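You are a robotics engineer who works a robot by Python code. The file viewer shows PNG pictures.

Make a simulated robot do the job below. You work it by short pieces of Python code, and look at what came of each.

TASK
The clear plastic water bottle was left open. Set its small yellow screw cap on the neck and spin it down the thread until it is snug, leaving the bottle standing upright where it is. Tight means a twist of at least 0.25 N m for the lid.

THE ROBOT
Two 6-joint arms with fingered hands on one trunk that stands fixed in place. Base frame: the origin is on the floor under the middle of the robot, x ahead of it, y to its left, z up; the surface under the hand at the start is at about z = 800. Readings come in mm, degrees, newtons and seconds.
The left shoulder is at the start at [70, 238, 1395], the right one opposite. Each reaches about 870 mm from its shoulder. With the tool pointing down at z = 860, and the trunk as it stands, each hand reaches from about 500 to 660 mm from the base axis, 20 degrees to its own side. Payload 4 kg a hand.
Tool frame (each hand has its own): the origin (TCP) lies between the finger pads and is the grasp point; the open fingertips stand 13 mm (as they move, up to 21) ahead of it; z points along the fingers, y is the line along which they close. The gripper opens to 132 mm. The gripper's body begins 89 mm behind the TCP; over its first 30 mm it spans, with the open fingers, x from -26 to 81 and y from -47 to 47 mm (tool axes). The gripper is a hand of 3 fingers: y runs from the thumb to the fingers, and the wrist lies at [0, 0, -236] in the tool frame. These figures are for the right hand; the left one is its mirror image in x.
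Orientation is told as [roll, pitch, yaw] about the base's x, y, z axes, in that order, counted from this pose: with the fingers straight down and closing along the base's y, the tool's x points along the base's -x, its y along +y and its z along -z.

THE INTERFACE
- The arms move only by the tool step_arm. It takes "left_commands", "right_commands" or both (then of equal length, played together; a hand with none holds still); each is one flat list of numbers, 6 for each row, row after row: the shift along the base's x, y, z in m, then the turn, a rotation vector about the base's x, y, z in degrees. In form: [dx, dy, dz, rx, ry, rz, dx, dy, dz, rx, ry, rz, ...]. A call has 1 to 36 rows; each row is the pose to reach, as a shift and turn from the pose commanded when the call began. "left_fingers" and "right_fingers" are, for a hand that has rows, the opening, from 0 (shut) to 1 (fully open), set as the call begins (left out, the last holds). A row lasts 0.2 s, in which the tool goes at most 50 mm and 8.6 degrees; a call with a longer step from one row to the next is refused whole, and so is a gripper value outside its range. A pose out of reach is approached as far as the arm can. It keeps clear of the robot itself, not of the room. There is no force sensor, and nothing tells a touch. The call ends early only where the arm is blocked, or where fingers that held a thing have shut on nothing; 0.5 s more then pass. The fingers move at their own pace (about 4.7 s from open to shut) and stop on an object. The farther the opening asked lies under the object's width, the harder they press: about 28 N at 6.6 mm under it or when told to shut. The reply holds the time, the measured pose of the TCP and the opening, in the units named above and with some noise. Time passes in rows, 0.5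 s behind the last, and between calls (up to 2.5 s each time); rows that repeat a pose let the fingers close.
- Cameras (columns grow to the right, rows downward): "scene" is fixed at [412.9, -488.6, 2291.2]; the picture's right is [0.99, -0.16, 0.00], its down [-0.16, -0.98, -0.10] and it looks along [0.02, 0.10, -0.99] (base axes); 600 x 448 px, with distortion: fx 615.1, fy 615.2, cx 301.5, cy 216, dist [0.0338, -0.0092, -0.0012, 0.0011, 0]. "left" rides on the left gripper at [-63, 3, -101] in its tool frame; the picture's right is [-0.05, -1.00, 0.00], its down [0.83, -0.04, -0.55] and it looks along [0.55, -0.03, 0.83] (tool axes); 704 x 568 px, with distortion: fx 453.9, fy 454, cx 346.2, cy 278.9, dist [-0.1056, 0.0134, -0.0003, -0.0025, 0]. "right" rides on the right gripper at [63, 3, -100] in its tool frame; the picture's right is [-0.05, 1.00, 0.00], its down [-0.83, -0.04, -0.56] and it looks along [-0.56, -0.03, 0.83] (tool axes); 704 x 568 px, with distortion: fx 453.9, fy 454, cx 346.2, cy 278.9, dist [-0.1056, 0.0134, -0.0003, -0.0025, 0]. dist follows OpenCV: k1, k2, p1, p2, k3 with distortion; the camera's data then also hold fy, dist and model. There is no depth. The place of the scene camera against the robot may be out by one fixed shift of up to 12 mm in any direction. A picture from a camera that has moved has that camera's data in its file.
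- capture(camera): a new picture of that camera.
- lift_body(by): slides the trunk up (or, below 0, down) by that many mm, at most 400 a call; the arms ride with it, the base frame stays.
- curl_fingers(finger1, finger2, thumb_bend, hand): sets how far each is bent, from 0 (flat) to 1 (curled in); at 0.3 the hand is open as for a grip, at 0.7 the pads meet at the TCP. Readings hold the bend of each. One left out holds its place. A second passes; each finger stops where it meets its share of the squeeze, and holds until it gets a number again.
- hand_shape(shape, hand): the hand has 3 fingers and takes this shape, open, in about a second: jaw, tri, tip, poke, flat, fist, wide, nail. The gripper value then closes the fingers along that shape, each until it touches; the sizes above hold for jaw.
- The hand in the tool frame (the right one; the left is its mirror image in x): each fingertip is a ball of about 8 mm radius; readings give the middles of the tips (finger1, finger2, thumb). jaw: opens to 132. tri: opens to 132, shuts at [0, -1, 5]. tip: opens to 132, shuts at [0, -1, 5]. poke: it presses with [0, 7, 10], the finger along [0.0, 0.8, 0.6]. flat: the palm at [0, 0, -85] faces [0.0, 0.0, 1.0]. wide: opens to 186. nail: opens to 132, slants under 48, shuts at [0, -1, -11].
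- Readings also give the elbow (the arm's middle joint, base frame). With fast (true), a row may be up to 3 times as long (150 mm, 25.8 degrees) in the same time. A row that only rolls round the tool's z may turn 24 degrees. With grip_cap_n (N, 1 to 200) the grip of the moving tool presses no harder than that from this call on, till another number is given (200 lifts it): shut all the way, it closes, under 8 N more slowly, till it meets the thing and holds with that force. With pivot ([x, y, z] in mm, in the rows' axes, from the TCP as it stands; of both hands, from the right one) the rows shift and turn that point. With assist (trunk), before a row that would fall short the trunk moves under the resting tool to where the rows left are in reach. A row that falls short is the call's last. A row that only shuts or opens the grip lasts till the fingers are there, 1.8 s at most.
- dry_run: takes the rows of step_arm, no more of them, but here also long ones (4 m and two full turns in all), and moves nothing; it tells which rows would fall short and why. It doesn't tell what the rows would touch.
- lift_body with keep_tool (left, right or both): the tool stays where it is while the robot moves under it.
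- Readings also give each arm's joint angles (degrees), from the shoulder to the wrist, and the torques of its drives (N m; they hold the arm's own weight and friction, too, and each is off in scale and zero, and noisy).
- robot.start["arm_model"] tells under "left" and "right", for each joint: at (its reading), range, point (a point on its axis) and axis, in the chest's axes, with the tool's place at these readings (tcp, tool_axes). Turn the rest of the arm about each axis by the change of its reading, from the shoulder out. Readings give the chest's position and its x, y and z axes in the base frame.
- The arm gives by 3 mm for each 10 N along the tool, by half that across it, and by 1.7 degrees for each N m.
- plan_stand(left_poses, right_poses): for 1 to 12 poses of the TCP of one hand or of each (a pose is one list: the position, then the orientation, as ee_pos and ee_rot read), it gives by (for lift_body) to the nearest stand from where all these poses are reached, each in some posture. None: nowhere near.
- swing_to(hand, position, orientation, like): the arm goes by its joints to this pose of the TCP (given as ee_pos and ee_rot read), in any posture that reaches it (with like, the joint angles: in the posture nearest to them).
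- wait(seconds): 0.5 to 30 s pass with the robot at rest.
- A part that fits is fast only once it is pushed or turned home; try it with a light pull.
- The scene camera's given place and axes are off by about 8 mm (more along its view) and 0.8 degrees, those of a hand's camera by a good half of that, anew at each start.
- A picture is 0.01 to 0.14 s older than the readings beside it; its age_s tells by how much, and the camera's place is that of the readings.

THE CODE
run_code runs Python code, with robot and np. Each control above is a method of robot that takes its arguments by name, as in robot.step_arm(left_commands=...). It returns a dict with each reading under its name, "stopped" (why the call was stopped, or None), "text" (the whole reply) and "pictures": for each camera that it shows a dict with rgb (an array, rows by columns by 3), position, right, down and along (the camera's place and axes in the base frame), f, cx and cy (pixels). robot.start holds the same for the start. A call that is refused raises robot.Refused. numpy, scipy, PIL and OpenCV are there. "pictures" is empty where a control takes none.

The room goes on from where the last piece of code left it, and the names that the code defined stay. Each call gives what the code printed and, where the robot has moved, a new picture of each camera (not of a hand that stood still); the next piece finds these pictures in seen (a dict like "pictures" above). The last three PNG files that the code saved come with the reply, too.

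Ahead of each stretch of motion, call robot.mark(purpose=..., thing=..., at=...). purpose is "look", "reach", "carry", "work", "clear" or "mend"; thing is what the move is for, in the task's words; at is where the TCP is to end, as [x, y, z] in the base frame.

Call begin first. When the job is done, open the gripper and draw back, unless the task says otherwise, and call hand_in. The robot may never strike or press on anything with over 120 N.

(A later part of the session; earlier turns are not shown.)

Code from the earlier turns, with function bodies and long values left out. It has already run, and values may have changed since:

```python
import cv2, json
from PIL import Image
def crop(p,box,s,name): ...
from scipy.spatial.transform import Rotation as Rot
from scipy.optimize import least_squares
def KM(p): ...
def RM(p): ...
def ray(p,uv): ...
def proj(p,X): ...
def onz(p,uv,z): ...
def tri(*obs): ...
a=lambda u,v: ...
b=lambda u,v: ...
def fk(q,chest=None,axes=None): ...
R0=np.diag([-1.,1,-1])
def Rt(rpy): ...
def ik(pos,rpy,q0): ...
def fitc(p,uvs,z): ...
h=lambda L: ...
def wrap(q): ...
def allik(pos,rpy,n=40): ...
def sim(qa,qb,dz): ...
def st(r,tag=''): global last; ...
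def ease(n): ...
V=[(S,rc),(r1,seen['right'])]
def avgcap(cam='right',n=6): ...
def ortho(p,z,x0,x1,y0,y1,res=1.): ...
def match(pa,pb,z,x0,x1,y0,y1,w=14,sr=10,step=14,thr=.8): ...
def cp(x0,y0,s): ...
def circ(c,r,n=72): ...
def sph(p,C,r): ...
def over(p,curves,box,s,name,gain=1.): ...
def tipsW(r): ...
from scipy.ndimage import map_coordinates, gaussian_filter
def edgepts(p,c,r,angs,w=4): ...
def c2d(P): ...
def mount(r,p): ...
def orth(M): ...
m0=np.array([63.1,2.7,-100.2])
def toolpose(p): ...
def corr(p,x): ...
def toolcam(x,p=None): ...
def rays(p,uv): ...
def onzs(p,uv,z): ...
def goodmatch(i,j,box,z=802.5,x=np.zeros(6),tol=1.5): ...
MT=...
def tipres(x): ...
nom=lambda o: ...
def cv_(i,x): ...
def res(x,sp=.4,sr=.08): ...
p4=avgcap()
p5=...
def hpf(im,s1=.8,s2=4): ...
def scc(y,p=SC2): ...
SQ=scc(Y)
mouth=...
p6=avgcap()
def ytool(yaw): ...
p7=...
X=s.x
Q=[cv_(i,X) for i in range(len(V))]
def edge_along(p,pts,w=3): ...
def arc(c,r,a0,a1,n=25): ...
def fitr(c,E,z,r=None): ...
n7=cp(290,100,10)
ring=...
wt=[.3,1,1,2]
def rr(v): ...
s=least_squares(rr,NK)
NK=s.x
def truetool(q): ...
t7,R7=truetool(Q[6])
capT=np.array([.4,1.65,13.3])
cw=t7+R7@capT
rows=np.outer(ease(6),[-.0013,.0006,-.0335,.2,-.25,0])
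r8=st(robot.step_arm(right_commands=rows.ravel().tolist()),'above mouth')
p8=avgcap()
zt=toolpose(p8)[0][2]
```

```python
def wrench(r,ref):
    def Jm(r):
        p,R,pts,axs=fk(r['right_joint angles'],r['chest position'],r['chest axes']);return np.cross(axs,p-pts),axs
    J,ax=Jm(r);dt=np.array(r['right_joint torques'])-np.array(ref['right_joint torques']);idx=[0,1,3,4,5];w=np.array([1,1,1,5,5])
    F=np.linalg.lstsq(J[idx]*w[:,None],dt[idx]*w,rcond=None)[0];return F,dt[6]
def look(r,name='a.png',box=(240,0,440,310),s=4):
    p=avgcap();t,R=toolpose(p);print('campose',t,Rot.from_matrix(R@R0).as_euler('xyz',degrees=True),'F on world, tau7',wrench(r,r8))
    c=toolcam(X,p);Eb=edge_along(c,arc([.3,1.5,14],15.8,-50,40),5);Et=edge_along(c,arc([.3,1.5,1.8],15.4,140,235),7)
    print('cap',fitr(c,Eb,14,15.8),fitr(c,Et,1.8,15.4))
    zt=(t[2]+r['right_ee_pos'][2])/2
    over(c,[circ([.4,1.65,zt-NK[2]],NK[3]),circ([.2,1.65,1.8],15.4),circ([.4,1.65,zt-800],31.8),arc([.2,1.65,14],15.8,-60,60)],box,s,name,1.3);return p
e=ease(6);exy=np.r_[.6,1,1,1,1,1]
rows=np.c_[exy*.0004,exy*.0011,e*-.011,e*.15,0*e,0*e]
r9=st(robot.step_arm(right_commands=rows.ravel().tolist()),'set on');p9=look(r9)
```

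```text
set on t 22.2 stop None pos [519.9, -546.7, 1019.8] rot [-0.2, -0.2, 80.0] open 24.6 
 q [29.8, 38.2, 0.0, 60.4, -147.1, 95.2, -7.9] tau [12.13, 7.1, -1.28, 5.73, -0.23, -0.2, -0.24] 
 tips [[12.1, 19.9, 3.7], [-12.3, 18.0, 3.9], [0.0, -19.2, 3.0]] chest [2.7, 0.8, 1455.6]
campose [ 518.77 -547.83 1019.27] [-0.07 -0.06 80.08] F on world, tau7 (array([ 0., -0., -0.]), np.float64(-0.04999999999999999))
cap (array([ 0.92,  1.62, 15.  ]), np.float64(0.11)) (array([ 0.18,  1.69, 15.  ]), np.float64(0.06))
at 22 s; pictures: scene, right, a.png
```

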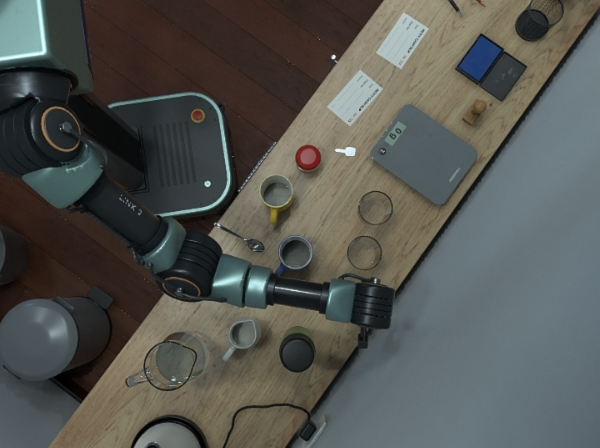

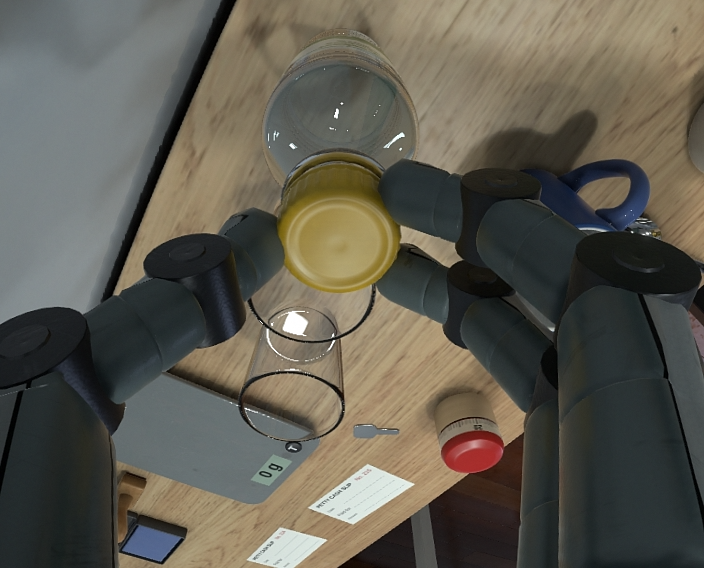

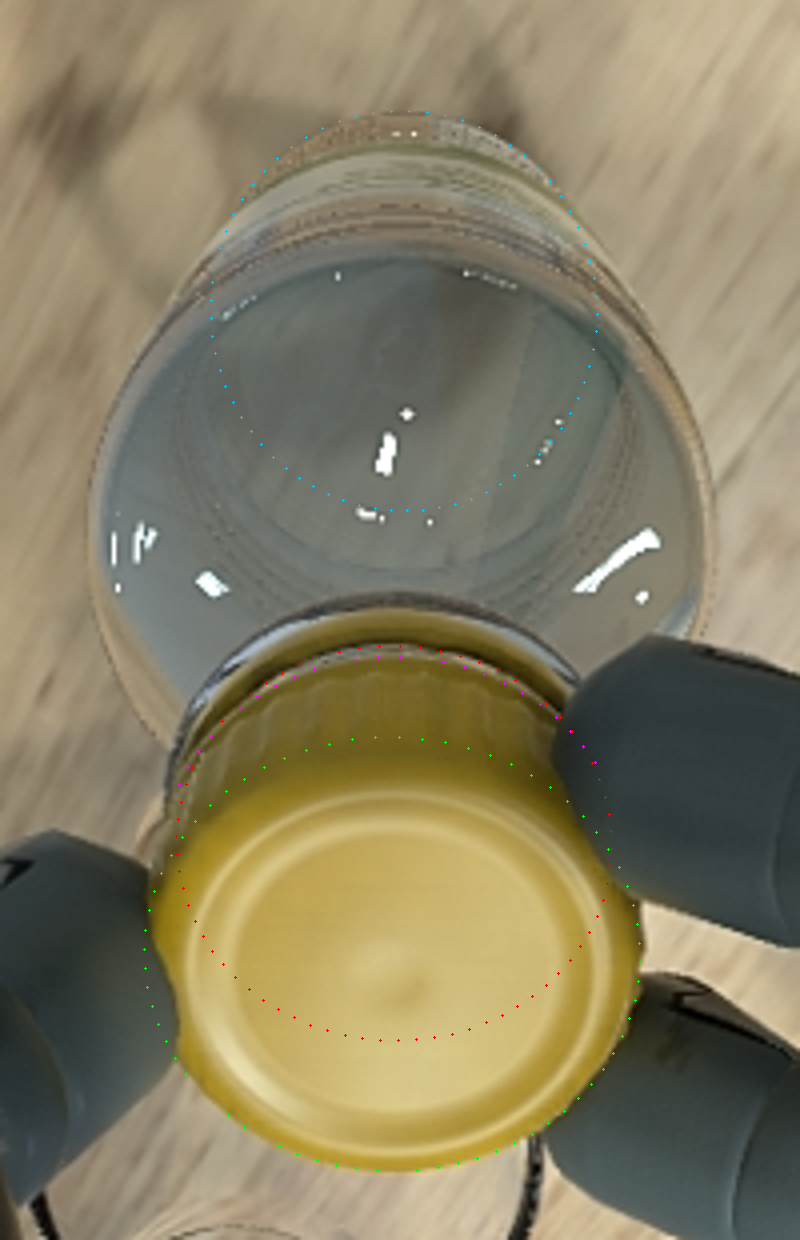

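```python
_w=wrench
def wrench(r,ref):
    F,t=_w(r,ref);return F*1000,round(float(t),2)
robot.mark(purpose='work',thing='yellow screw cap',at=[519.5,-547.5,1016])
r10=st(robot.step_arm(right_commands=np.outer([.4,.8,1],[0,0,-.004,0,0,0]).ravel().tolist()),'press');p10=look(r10)
```

```text
press t 22.9 stop None pos [520.6, -547.2, 1018.9] rot [-0.3, -0.1, 80.0] open 24.6 
 q [29.7, 38.2, 0.0, 60.2, -147.2, 95.0, -7.9] tau [10.03, 5.78, -1.16, 4.47, -0.2, -0.16, -0.27] 
 tips [[12.9, 18.0, 4.1], [-12.3, 18.0, 3.9], [0.0, -19.2, 3.0]] chest [2.5, 0.9, 1455.5]
campose [ 519.77 -547.04 1018.25] [-0.29  0.06 79.93] F on world, tau7 (array([ 0.46, -0.49, -7.05]), -0.08)
cap (array([ 0.63,  1.65, 15.  ]), np.float64(0.09)) (array([-0.26,  1.56, 15.  ]), np.float64(0.04))
at 23 s; pictures: scene, a.png
```

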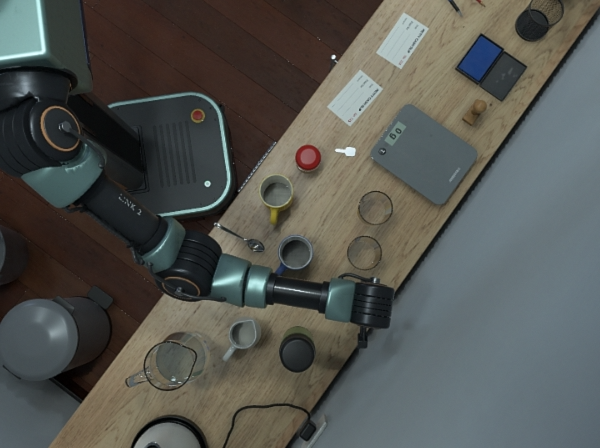

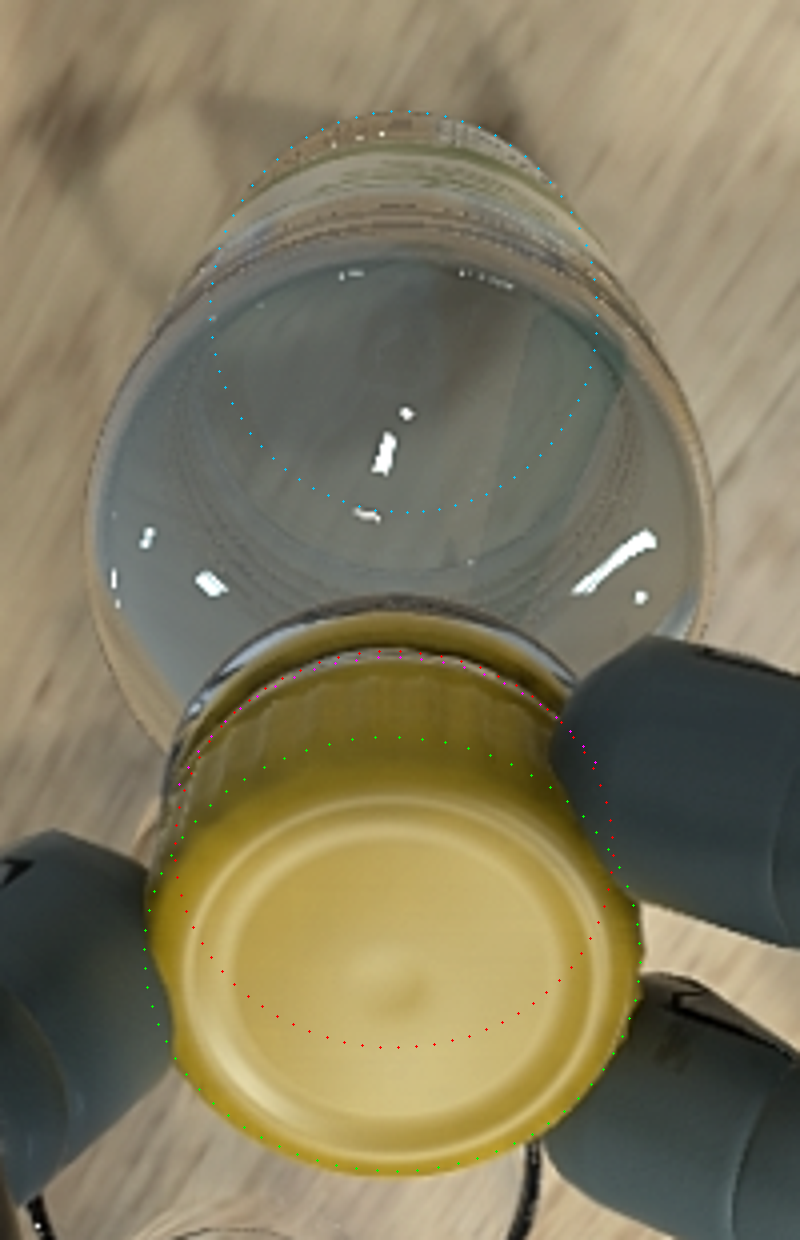

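```python
def prof(total,mx=8.4):
    n=int(np.ceil(abs(total)/mx+1));w=np.r_[.5,np.ones(n-2),.5];return np.cumsum(w)/w.sum()
def piv(yaw,c=(.3,1.6)): return (Rt([0,0,yaw])@np.array([c[0],c[1],0])).tolist()
e=prof(176);rows=np.outer(e,[0,0,-.0013,0,0,-176])
t=robot.dry_run(right_commands=rows.ravel().tolist())['text'];print(t)
if t.startswith('every row'):
    r11=st(robot.step_arm(right_commands=rows.ravel().tolist(),pivot=piv(80)),'turn1');p11=look(r11)
```

```text
every row is in reach
right fingertips at the last pose, as now bent (base frame): [[540.0, -537.0, 1009.0], [537.0, -561.0, 1009.0], [501.0, -545.0, 1010.0]]
turn1 t 27.7 stop None pos [516.9, -548.6, 1016.2] rot [-0.2, -0.5, -95.7] open 25.4 
 q [29.2, 38.1, 0.0, 60.8, -147.7, 95.2, 168.1] tau [10.62, 5.7, -1.48, 5.46, -0.03, -0.33, -0.17] 
 tips [[12.9, 18.0, 4.1], [-12.3, 17.1, 4.4], [-0.3, -19.3, 4.4]] chest [1.8, 0.5, 1454.9]
campose [ 517.21 -548.76 1016.08] [ -0.22  -0.33 -95.7 ] F on world, tau7 (array([ 1.31, -0.05, -5.97]), 0.02)
cap (array([ 0.32,  0.91, 15.  ]), np.float64(0.07)) (array([-0.72,  0.5 , 15.  ]), np.float64(0.04))
at 28 s; pictures: scene, right, a.png
```

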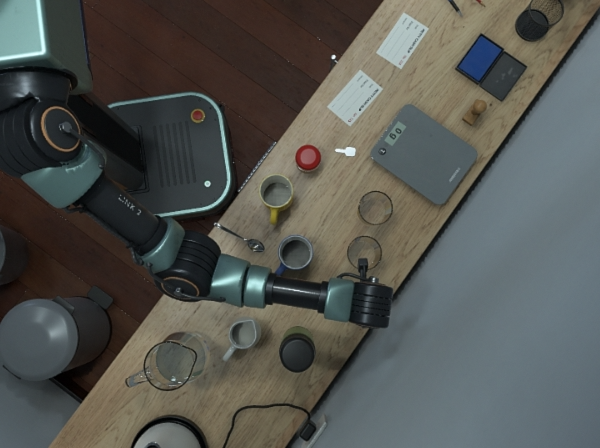

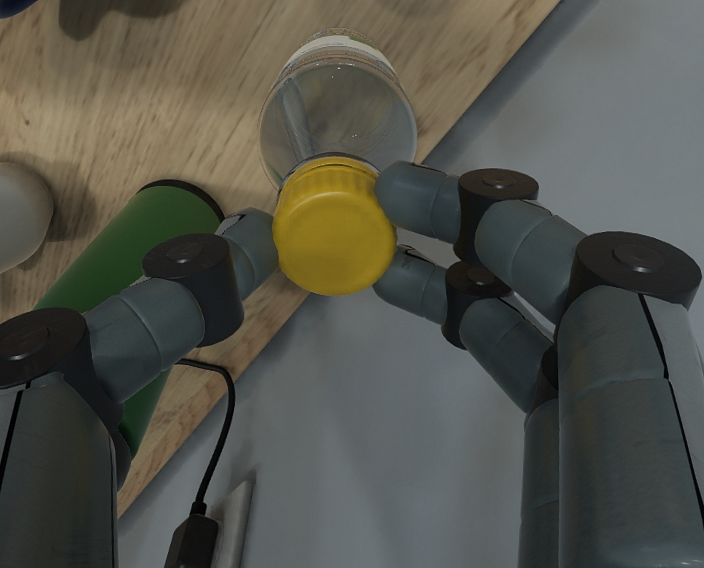

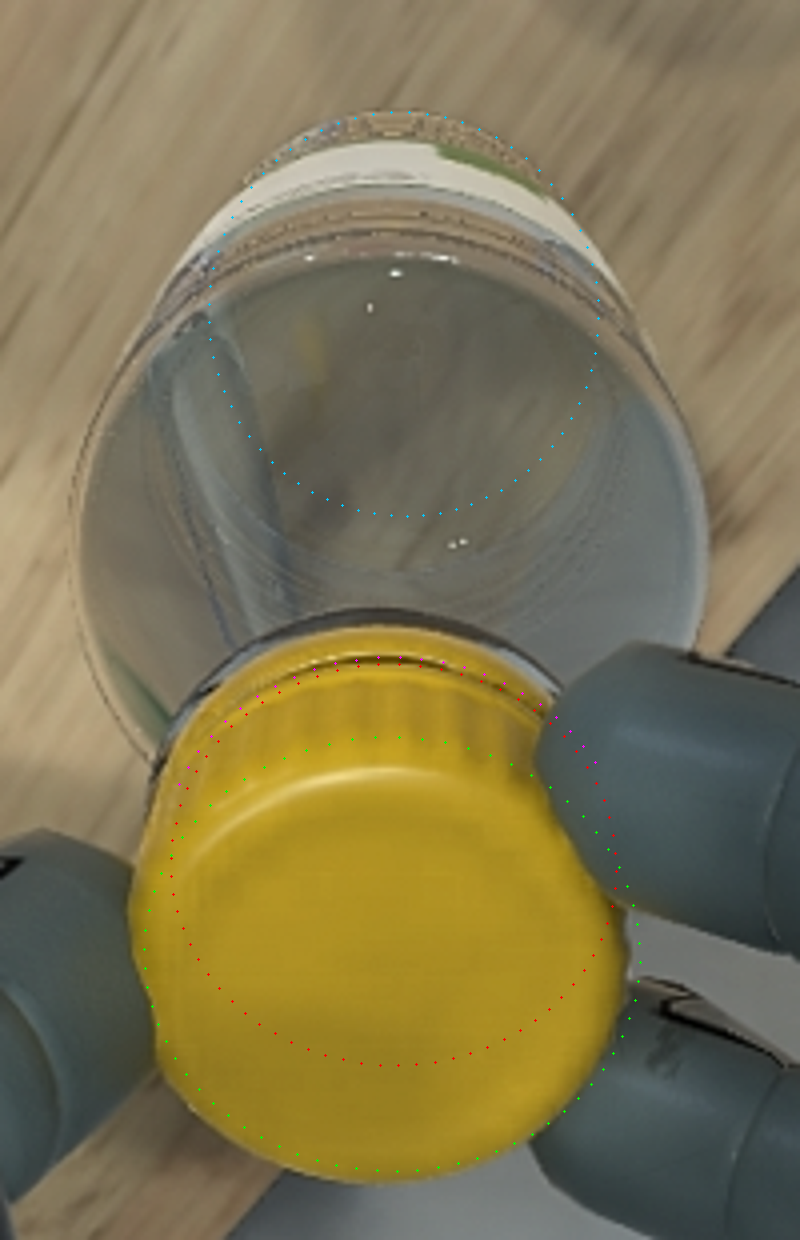

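```python
def unwrap(q,c=None,r=32.3,z0=840,z1=940,s=4):
    c=NK[:2] if c is None else c
    A,Z=np.meshgrid(np.radians(np.arange(0,360,1/s)),np.arange(z1,z0,-.5));Pn=np.c_[c[0]+r*np.cos(A.ravel()),c[1]+r*np.sin(A.ravel()),Z.ravel()]
    uv=proj(q,Pn).reshape(A.shape+(2,)).astype(np.float32);im=cv2.remap(q['rgb'],uv[...,0],uv[...,1],cv2.INTER_CUBIC)
    vis=((q['position'][0]-c[0])*np.cos(A)+(q['position'][1]-c[1])*np.sin(A))>r;im=(np.clip(im*1.4,0,255)*vis[...,None]).astype(np.uint8)
    for d in range(0,360,30): cv2.putText(im,str(d),(d*s+2,12),0,.4,(255,255,0));im[:20,d*s]=255
    return im
Image.fromarray(np.vstack([unwrap(q) for q in (Q[0],Q[1],Q[6],corr(p10,X),corr(p11,X))])).save('a.png')
```

```text
at 28 s; pictures: a.png
```

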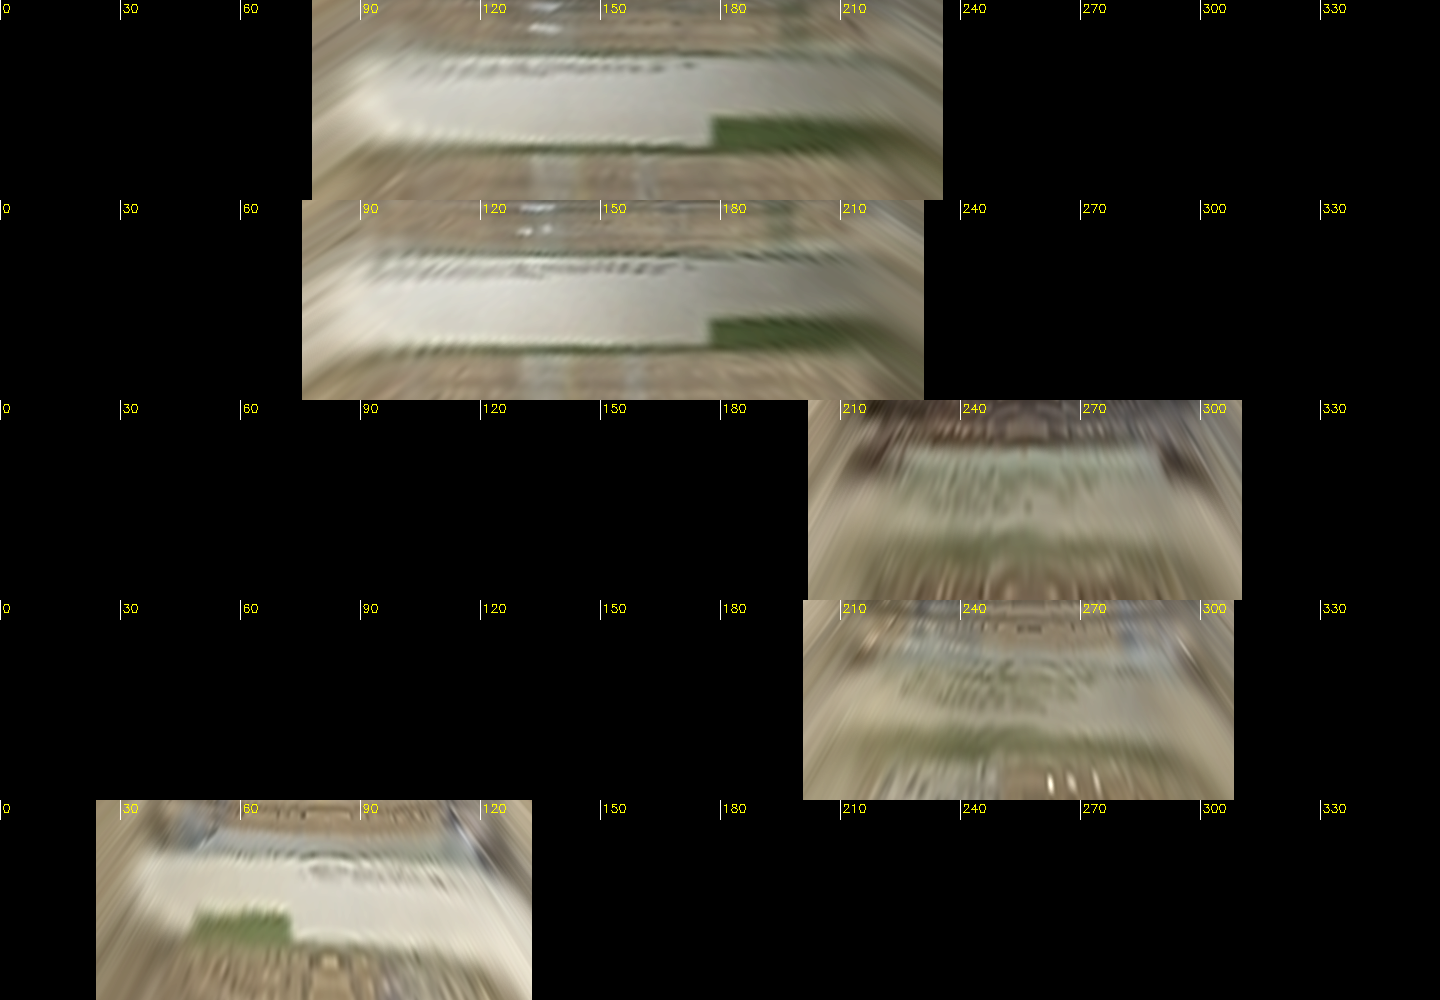

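```python
e=np.r_[0,0,0,prof(176,17)];ez=np.r_[.5,.9,np.ones(len(e)-2)]
rows=np.c_[0*e,0*e,ez*.0035,0*e,0*e,e*176]
r12=st(robot.step_arm(right_commands=rows.ravel().tolist(),pivot=piv(-96),right_fingers=0.33,fast=True),'wind back');p12=look(r12)
Image.fromarray(np.vstack([unwrap(q) for q in (corr(p8,X),corr(p9,X),corr(p12,X))])[:,780:1260]).resize((960,1200)).save('b.png')
```

```text
wind back t 31.2 stop None pos [520.2, -547.6, 1016.9] rot [-0.3, -0.4, 80.1] open 43.7 
 q [29.5, 38.2, 0.0, 60.4, -146.9, 95.0, -7.9] tau [12.73, 7.58, -1.27, 6.04, -0.16, -0.02, -0.2] 
 tips [[11.6, 28.6, 4.7], [-12.0, 29.3, 4.7], [-0.4, -30.7, 3.7]] chest [3.9, 0.1, 1455.2]
campose [ 520.63 -547.66 1017.67] [-0.28 -0.23 80.22] F on world, tau7 (array([-0.11, -0.19, -0.44]), -0.01)
cap (array([-0.09,  1.22, 15.  ]), np.float64(0.49)) (array([-1.17,  3.16, 15.  ]), np.float64(0.05))
at 31 s; pictures: scene, right, a.png, b.png
```

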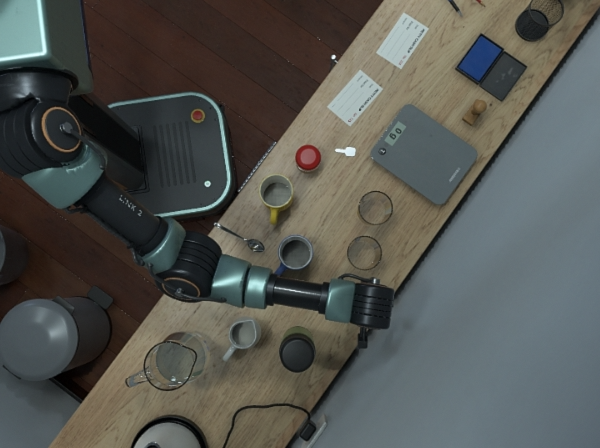

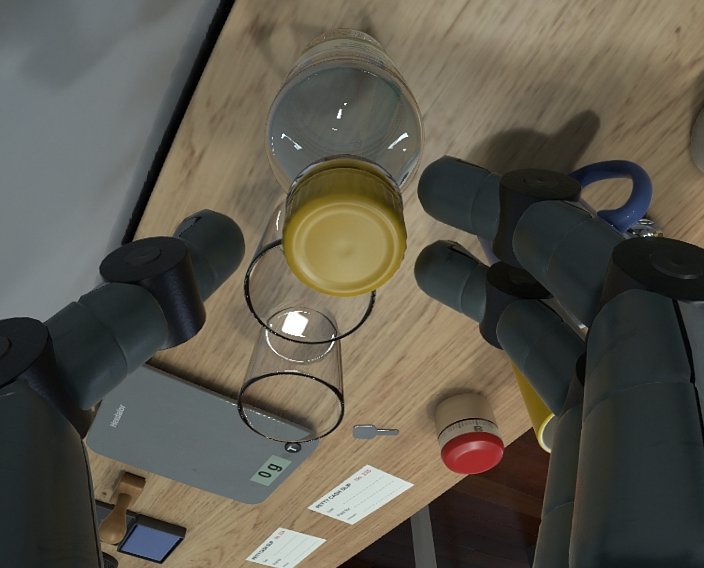

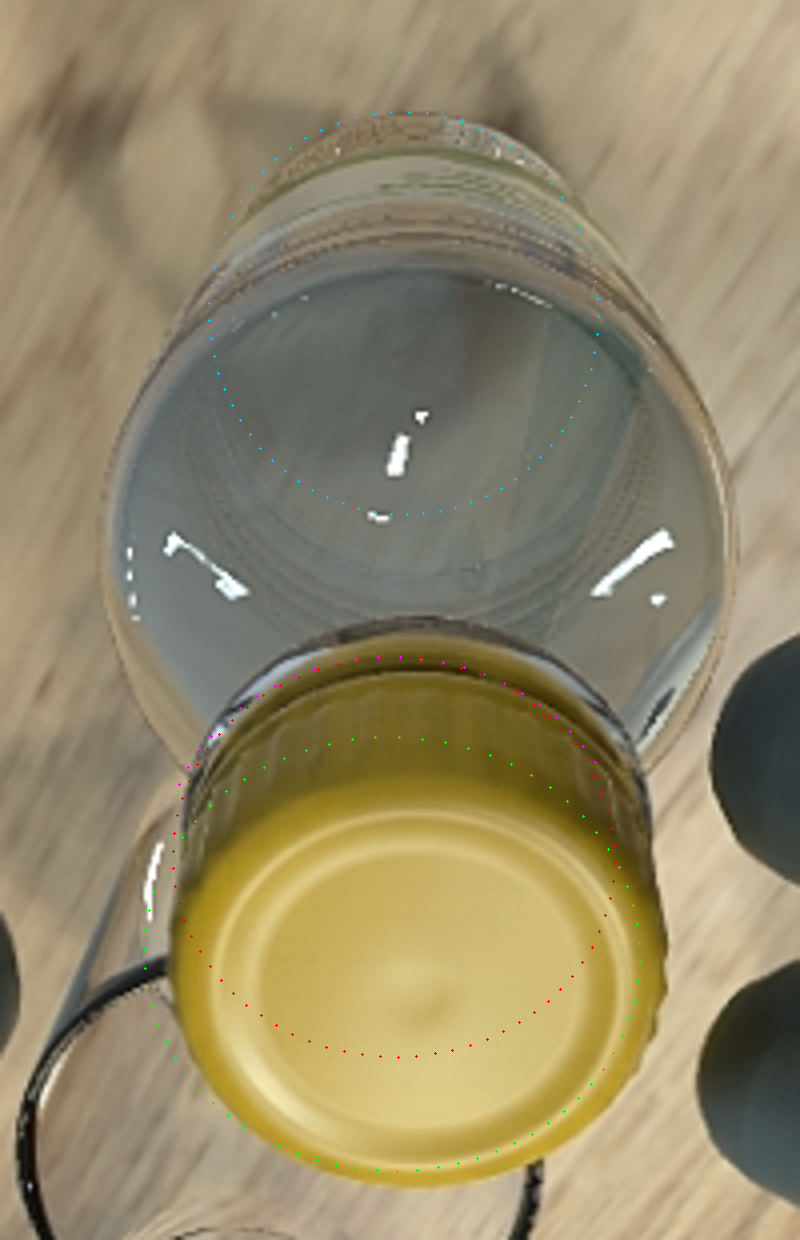

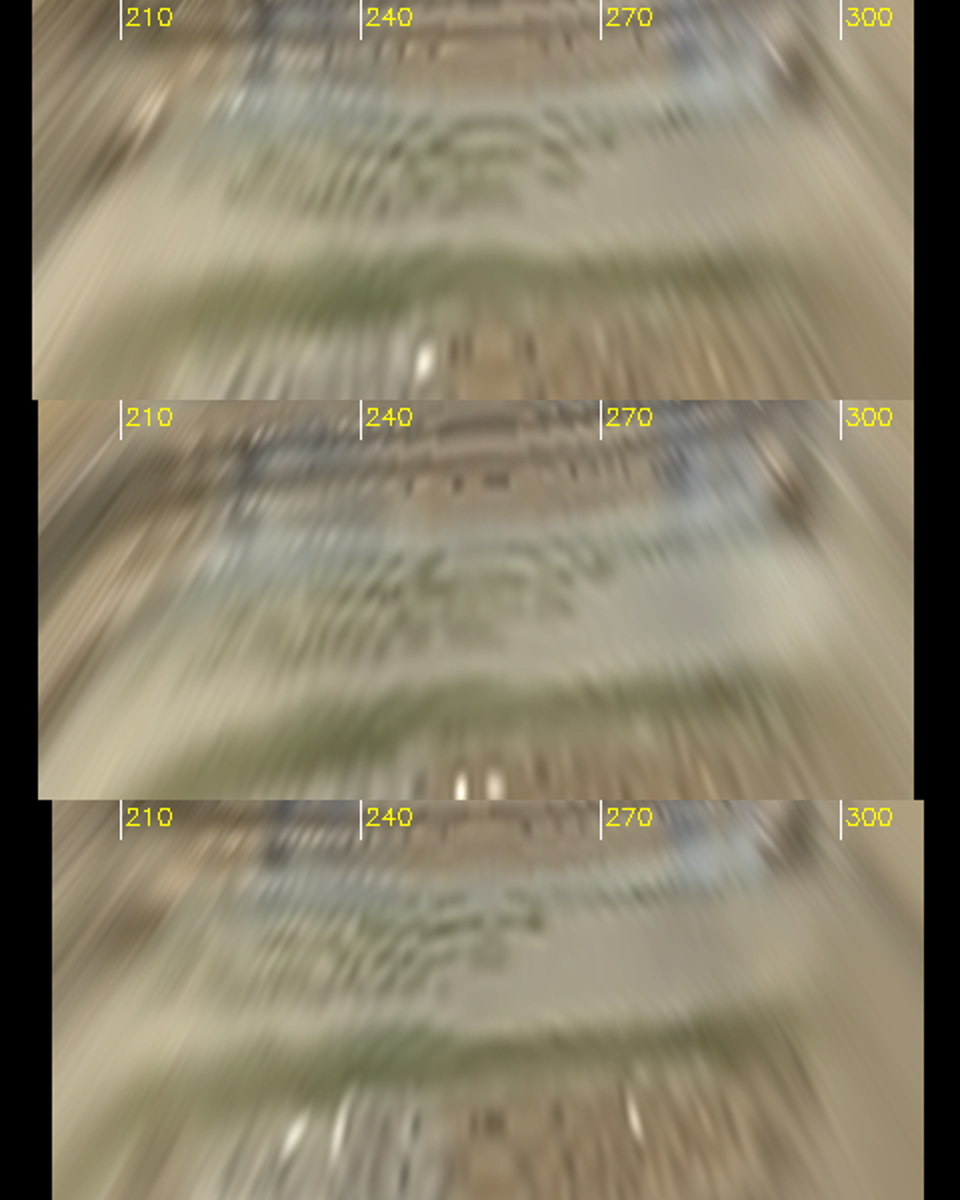

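```python
def gapimg(ps,name='a.png',box=(310,142,375,182),s=12):
    ims=[]
    for p in ps:
        im=Image.fromarray(p['rgb']).crop(box);im=np.array(im.resize((im.width*s,im.height*s),Image.LANCZOS)).astype(float);ims.append(np.clip(im*230/np.percentile(im,99.5),0,255).astype(np.uint8))
    if len(ims)%2: ims.append(0*ims[0])
    Image.fromarray(np.vstack([np.hstack(ims[i:i+2]) for i in range(0,len(ims),2)])).save(name)
gapimg([p9,p10,p11,p12])
# cap-top shift and scale against the known in-hand pose
def capreg(p,ref=p9,z0=0.):
    c=toolcam(X,ref);g=np.array([[x,y,0] for x in np.arange(-14.5,14.6,.3) for y in np.arange(-12.5,12.6,.3) if x*x+y*y<14.5**2])+[.2,1.65,z0]
    def hp(p): 
        G=p['rgb'][...,2].astype(float)+p['rgb'][...,0]*.3;return gaussian_filter(G,.8)-gaussian_filter(G,3)
    A=hp(ref);Bm=hp(p);u=proj(c,g);T=map_coordinates(A,[u[:,1],u[:,0]],order=1)
    def f(d):
        u=proj(c,g+d[:3]);return map_coordinates(Bm,[u[:,1],u[:,0]],order=1)*1-T*d[3]
    Et=edge_along(toolcam(X,p),arc([.3,1.5,1.8],15.4,140,235),7);i0=fitr(toolcam(X,p),Et,1.8,15.4)[0][:2]-[.18,1.67]
    return least_squares(f,np.r_[i0,0.01,1],loss='soft_l1',diff_step=None,x_scale=1).x
print(capreg(p10),capreg(p12))
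```

```text
[-0.07 -0.1  -0.54  0.96] [-1.18  1.41 -0.19  1.  ]
at 31 s; pictures: a.png
```

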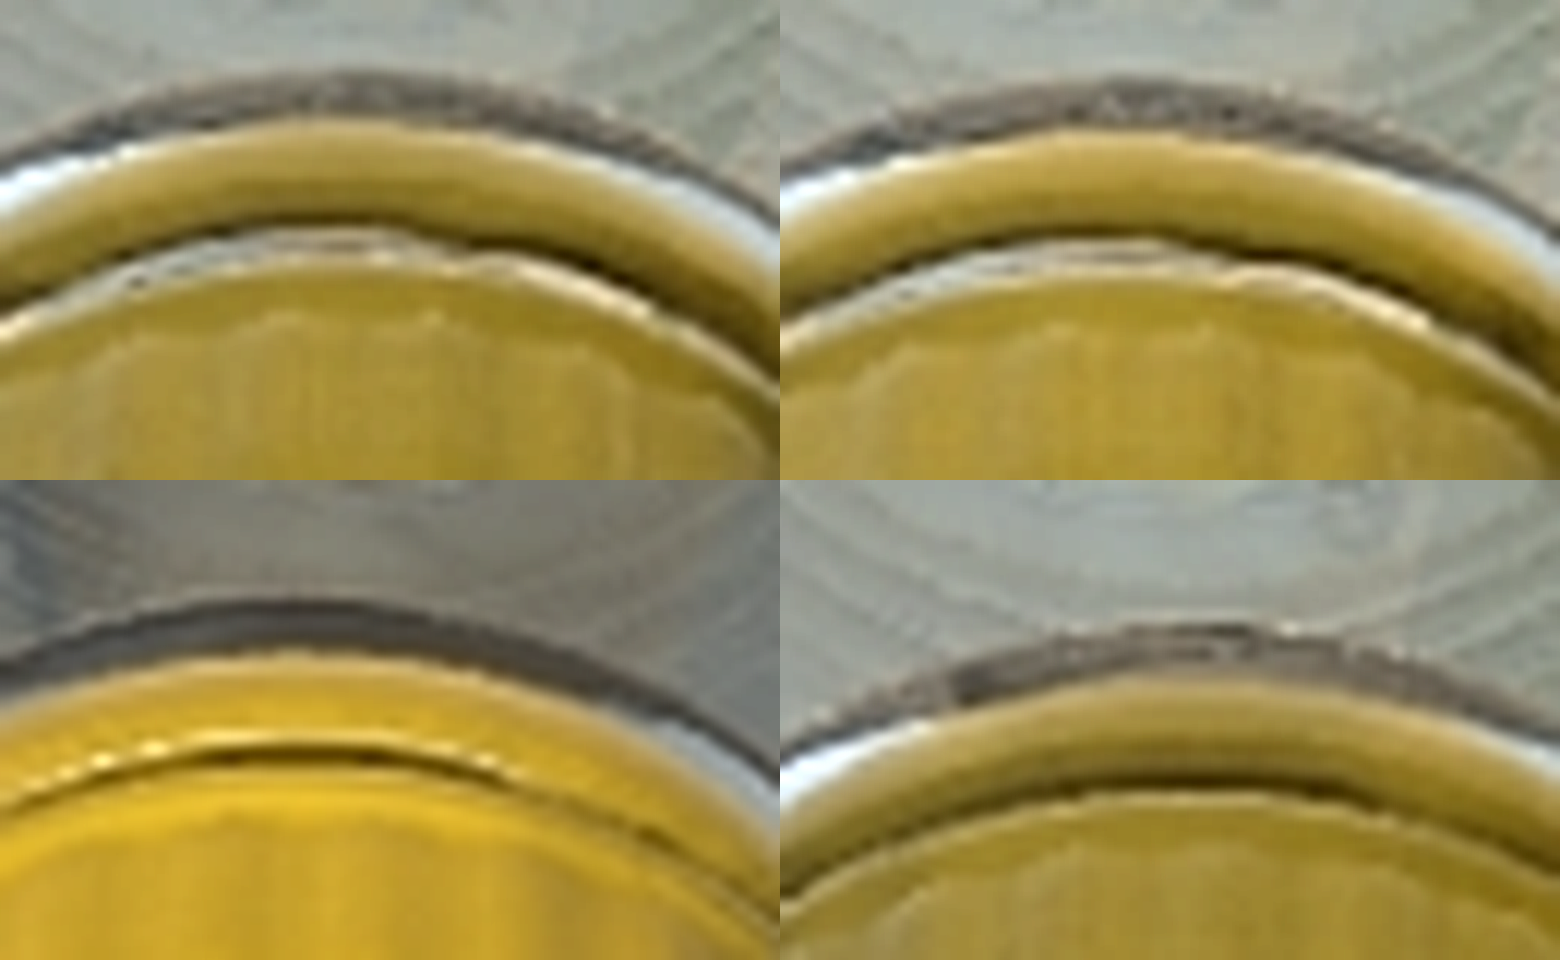

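```python
rows=np.outer([.7,1,1,1,1,1],[-.0012,.0013,.0007,.15,.2,0])
r13=st(robot.step_arm(right_commands=rows.ravel().tolist(),right_fingers=0.0),'regrip');p13=look(r13,'b.png');d13=capreg(p13);print(d13)
if 22<r13['right_opening']<28 and np.abs(d13[:2]).max()<1.2:
    e=np.r_[0,prof(85)];ez=np.r_[.4,.8,np.ones(len(e)-2)]
    rows=np.c_[0*e,0*e,-ez*.005-e*.0007,0*e,0*e,-e*85]
    cc=(.3+d13[0]*.7,1.5+d13[1])
    r14=st(robot.step_arm(right_commands=rows.ravel().tolist(),pivot=piv(80,cc)),'turn2');p14=look(r14)
    Image.fromarray(np.vstack([unwrap(Q[1]),unwrap(corr(p14,X),toolpose(p14)[0][:2]+np.array(piv(-5,cc))[:2])])[:,440:960]).resize((1040,800)).save('c.png')
```

```text
regrip t 32.6 stop None pos [519.4, -546.2, 1016.6] rot [-0.2, -0.4, 79.9] open 23.7 
 q [28.9, 38.3, 0.0, 61.4, -146.6, 95.3, -7.2] tau [13.49, 8.06, -1.38, 6.65, -0.14, -0.1, -0.21] 
 tips [[11.7, 19.6, 5.0], [-12.0, 18.4, 4.9], [0.5, -19.7, 4.1]] chest [4.4, -0.1, 1455.2]
campose [ 518.44 -545.25 1017.08] [-0.08 -0.25 79.9 ] F on world, tau7 (array([ 0.21, -0.24,  1.17]), -0.02)
cap (array([ 1.57,  1.51, 15.  ]), np.float64(0.05)) (array([ 1.05,  1.52, 15.  ]), np.float64(0.04))
[ 1.23 -0.11 -0.53  0.95]
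at 33 s; pictures: scene, right, b.png
```

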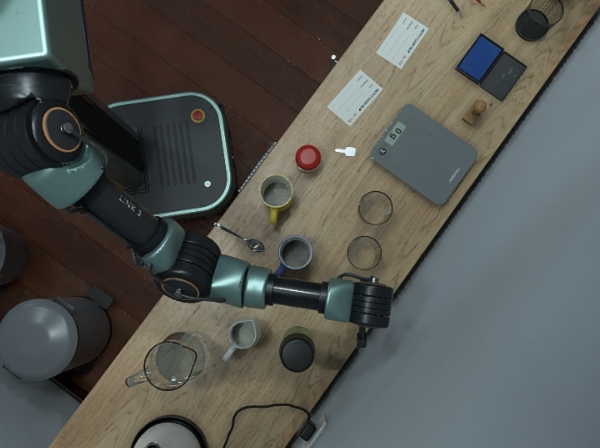

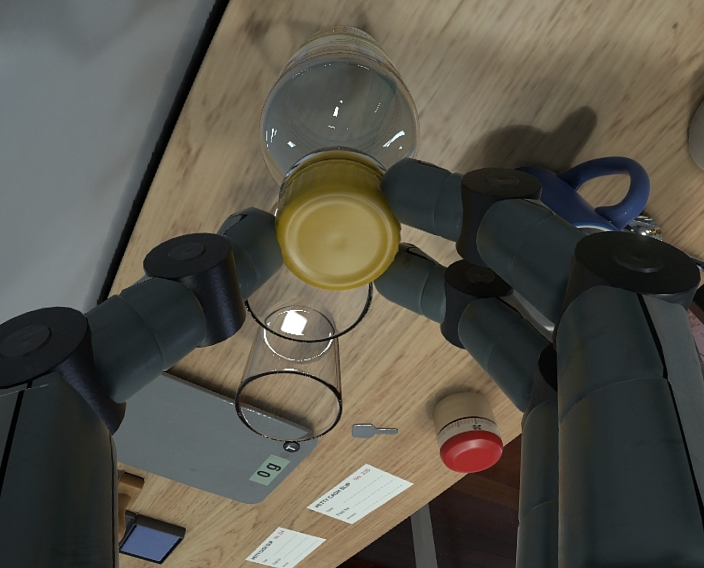

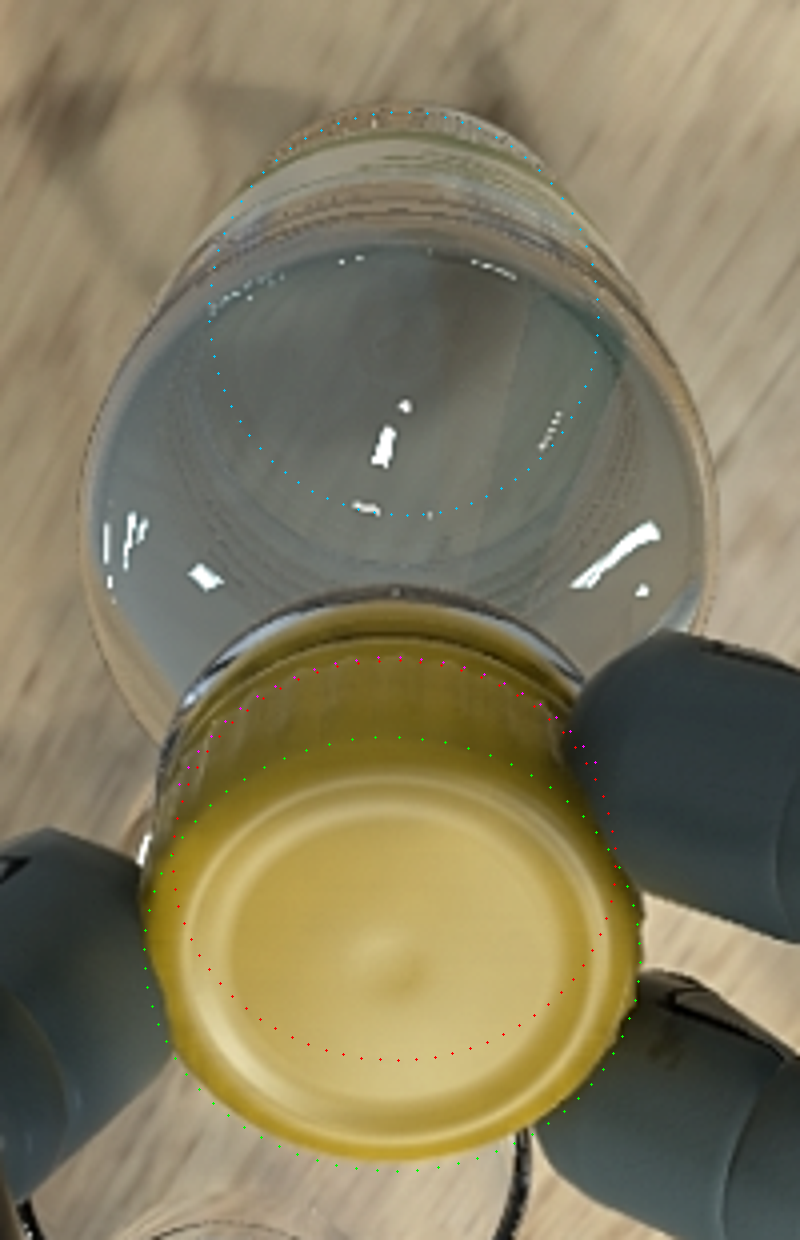

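```python
e=np.r_[0,prof(85)];ez=np.r_[.4,.8,np.ones(len(e)-2)]
rows=np.c_[0*e,0*e,-ez*.0058-e*.0007,0*e,0*e,-e*85]
cc=(1.2,1.4)
r14=st(robot.step_arm(right_commands=rows.ravel().tolist(),pivot=piv(80,cc)),'turn2');p14=look(r14)
Image.fromarray(np.vstack([unwrap(Q[1]),unwrap(corr(p14,X),toolpose(p14)[0][:2]+np.array(piv(-5,cc))[:2])])[:,440:960]).resize((1040,800)).save('c.png')
```

```text
turn2 t 35.7 stop None pos [519.1, -547.7, 1015.7] rot [-0.1, -0.5, -4.6] open 23.8 
 q [29.0, 38.2, 0.0, 60.5, -146.9, 94.2, 76.8] tau [10.14, 5.97, -1.22, 4.5, -0.09, -0.35, -0.12] 
 tips [[11.7, 19.6, 5.0], [-11.7, 16.6, 4.5], [-0.3, -19.2, 3.0]] chest [2.1, 1.2, 1456.0]
campose [ 519.12 -547.38 1014.65] [-0.15 -0.49 -4.52] F on world, tau7 (array([ 1.3 , -0.47, -7.26]), 0.07)
cap (array([ 0.69,  1.15, 15.  ]), np.float64(0.25)) (array([ 0.13,  1.4 , 15.  ]), np.float64(0.03))
at 36 s; pictures: scene, right, a.png, c.png
```

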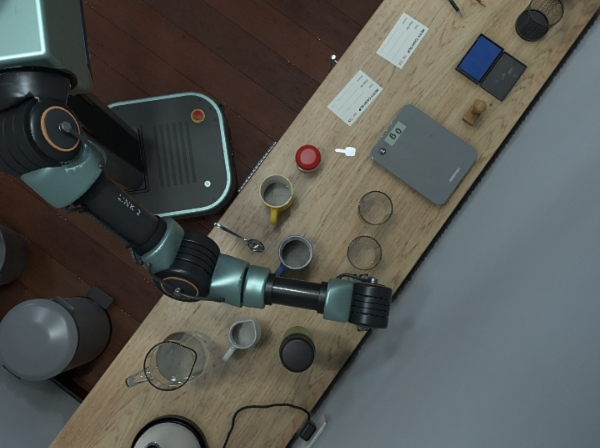

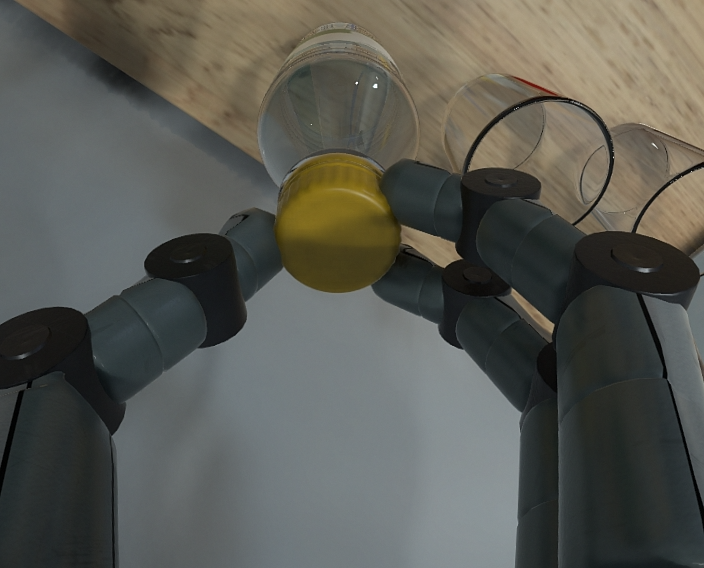

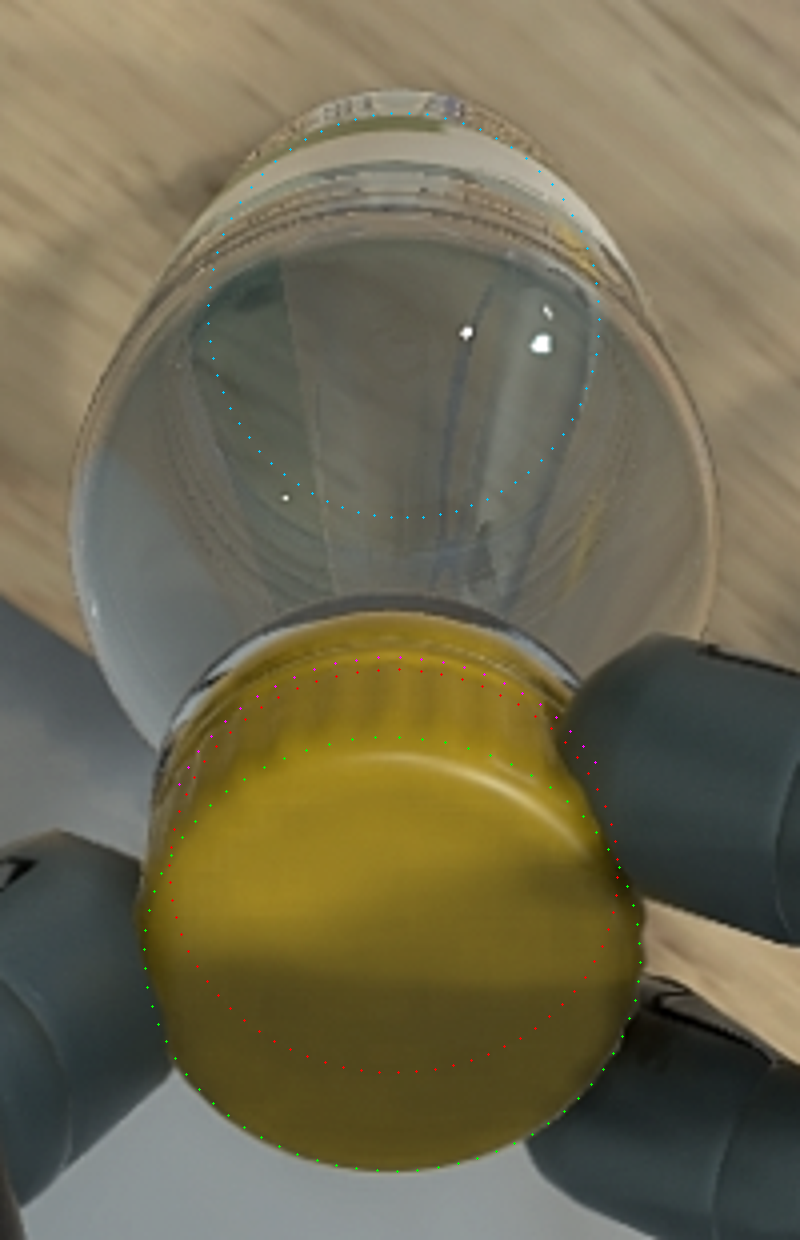

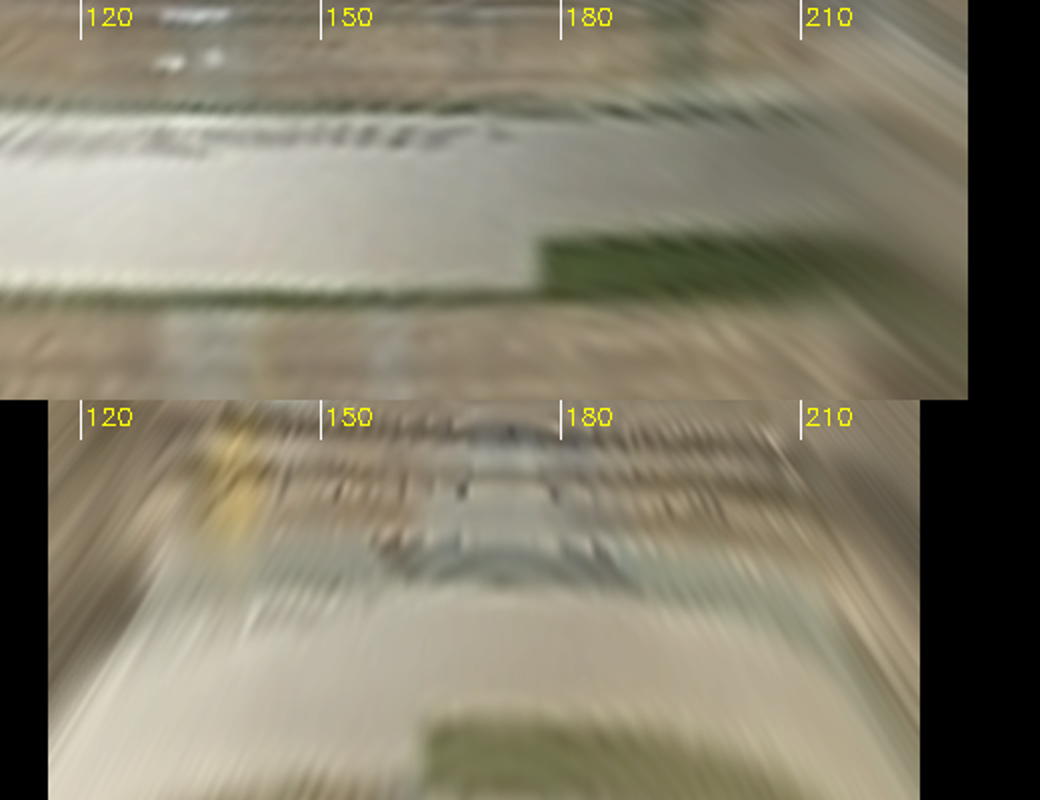

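```python
def label_edge(p,name='c.png'):
    crop(p,(280,5,400,75),10,name)
e=np.r_[0,prof(32)];ez=np.r_[.35,.7,np.ones(len(e)-2)]
rows=np.c_[-ez*.0012,0*e,-ez*.005-e*.0003,ez*.1,ez*.35,-e*32]
cc=(.7,1.3)
r15=st(robot.step_arm(right_commands=rows.ravel().tolist(),pivot=piv(-5,cc)),'turn3');p15=look(r15)
Image.fromarray(np.vstack([unwrap(corr(p14,X),[517,-546.3]),unwrap(corr(p15,X),[517,-546.3])])[:,340:900]).resize((1120,800)).save('c.png')
```

```text
turn3 t 37.3 stop None pos [517.1, -547.6, 1013.7] rot [-0.1, -0.3, -36.4] open 23.9 
 q [29.2, 38.1, 0.0, 60.1, -147.4, 94.2, 108.5] tau [7.13, 5.12, -1.41, 2.62, -0.26, -0.27, -0.09] 
 tips [[11.7, 19.6, 5.0], [-11.7, 16.6, 4.5], [-0.3, -19.2, 3.0]] chest [1.5, 2.3, 1456.4]
campose [ 517.19 -547.91 1014.34] [ -0.32  -0.11 -36.43] F on world, tau7 (array([  0.7 ,  -1.24, -13.2 ]), 0.1)
cap (array([ 1.11,  0.55, 15.  ]), np.float64(0.24)) (array([-0.5 ,  1.46, 15.  ]), np.float64(0.04))
at 37 s; pictures: scene, right, a.png, c.png
```

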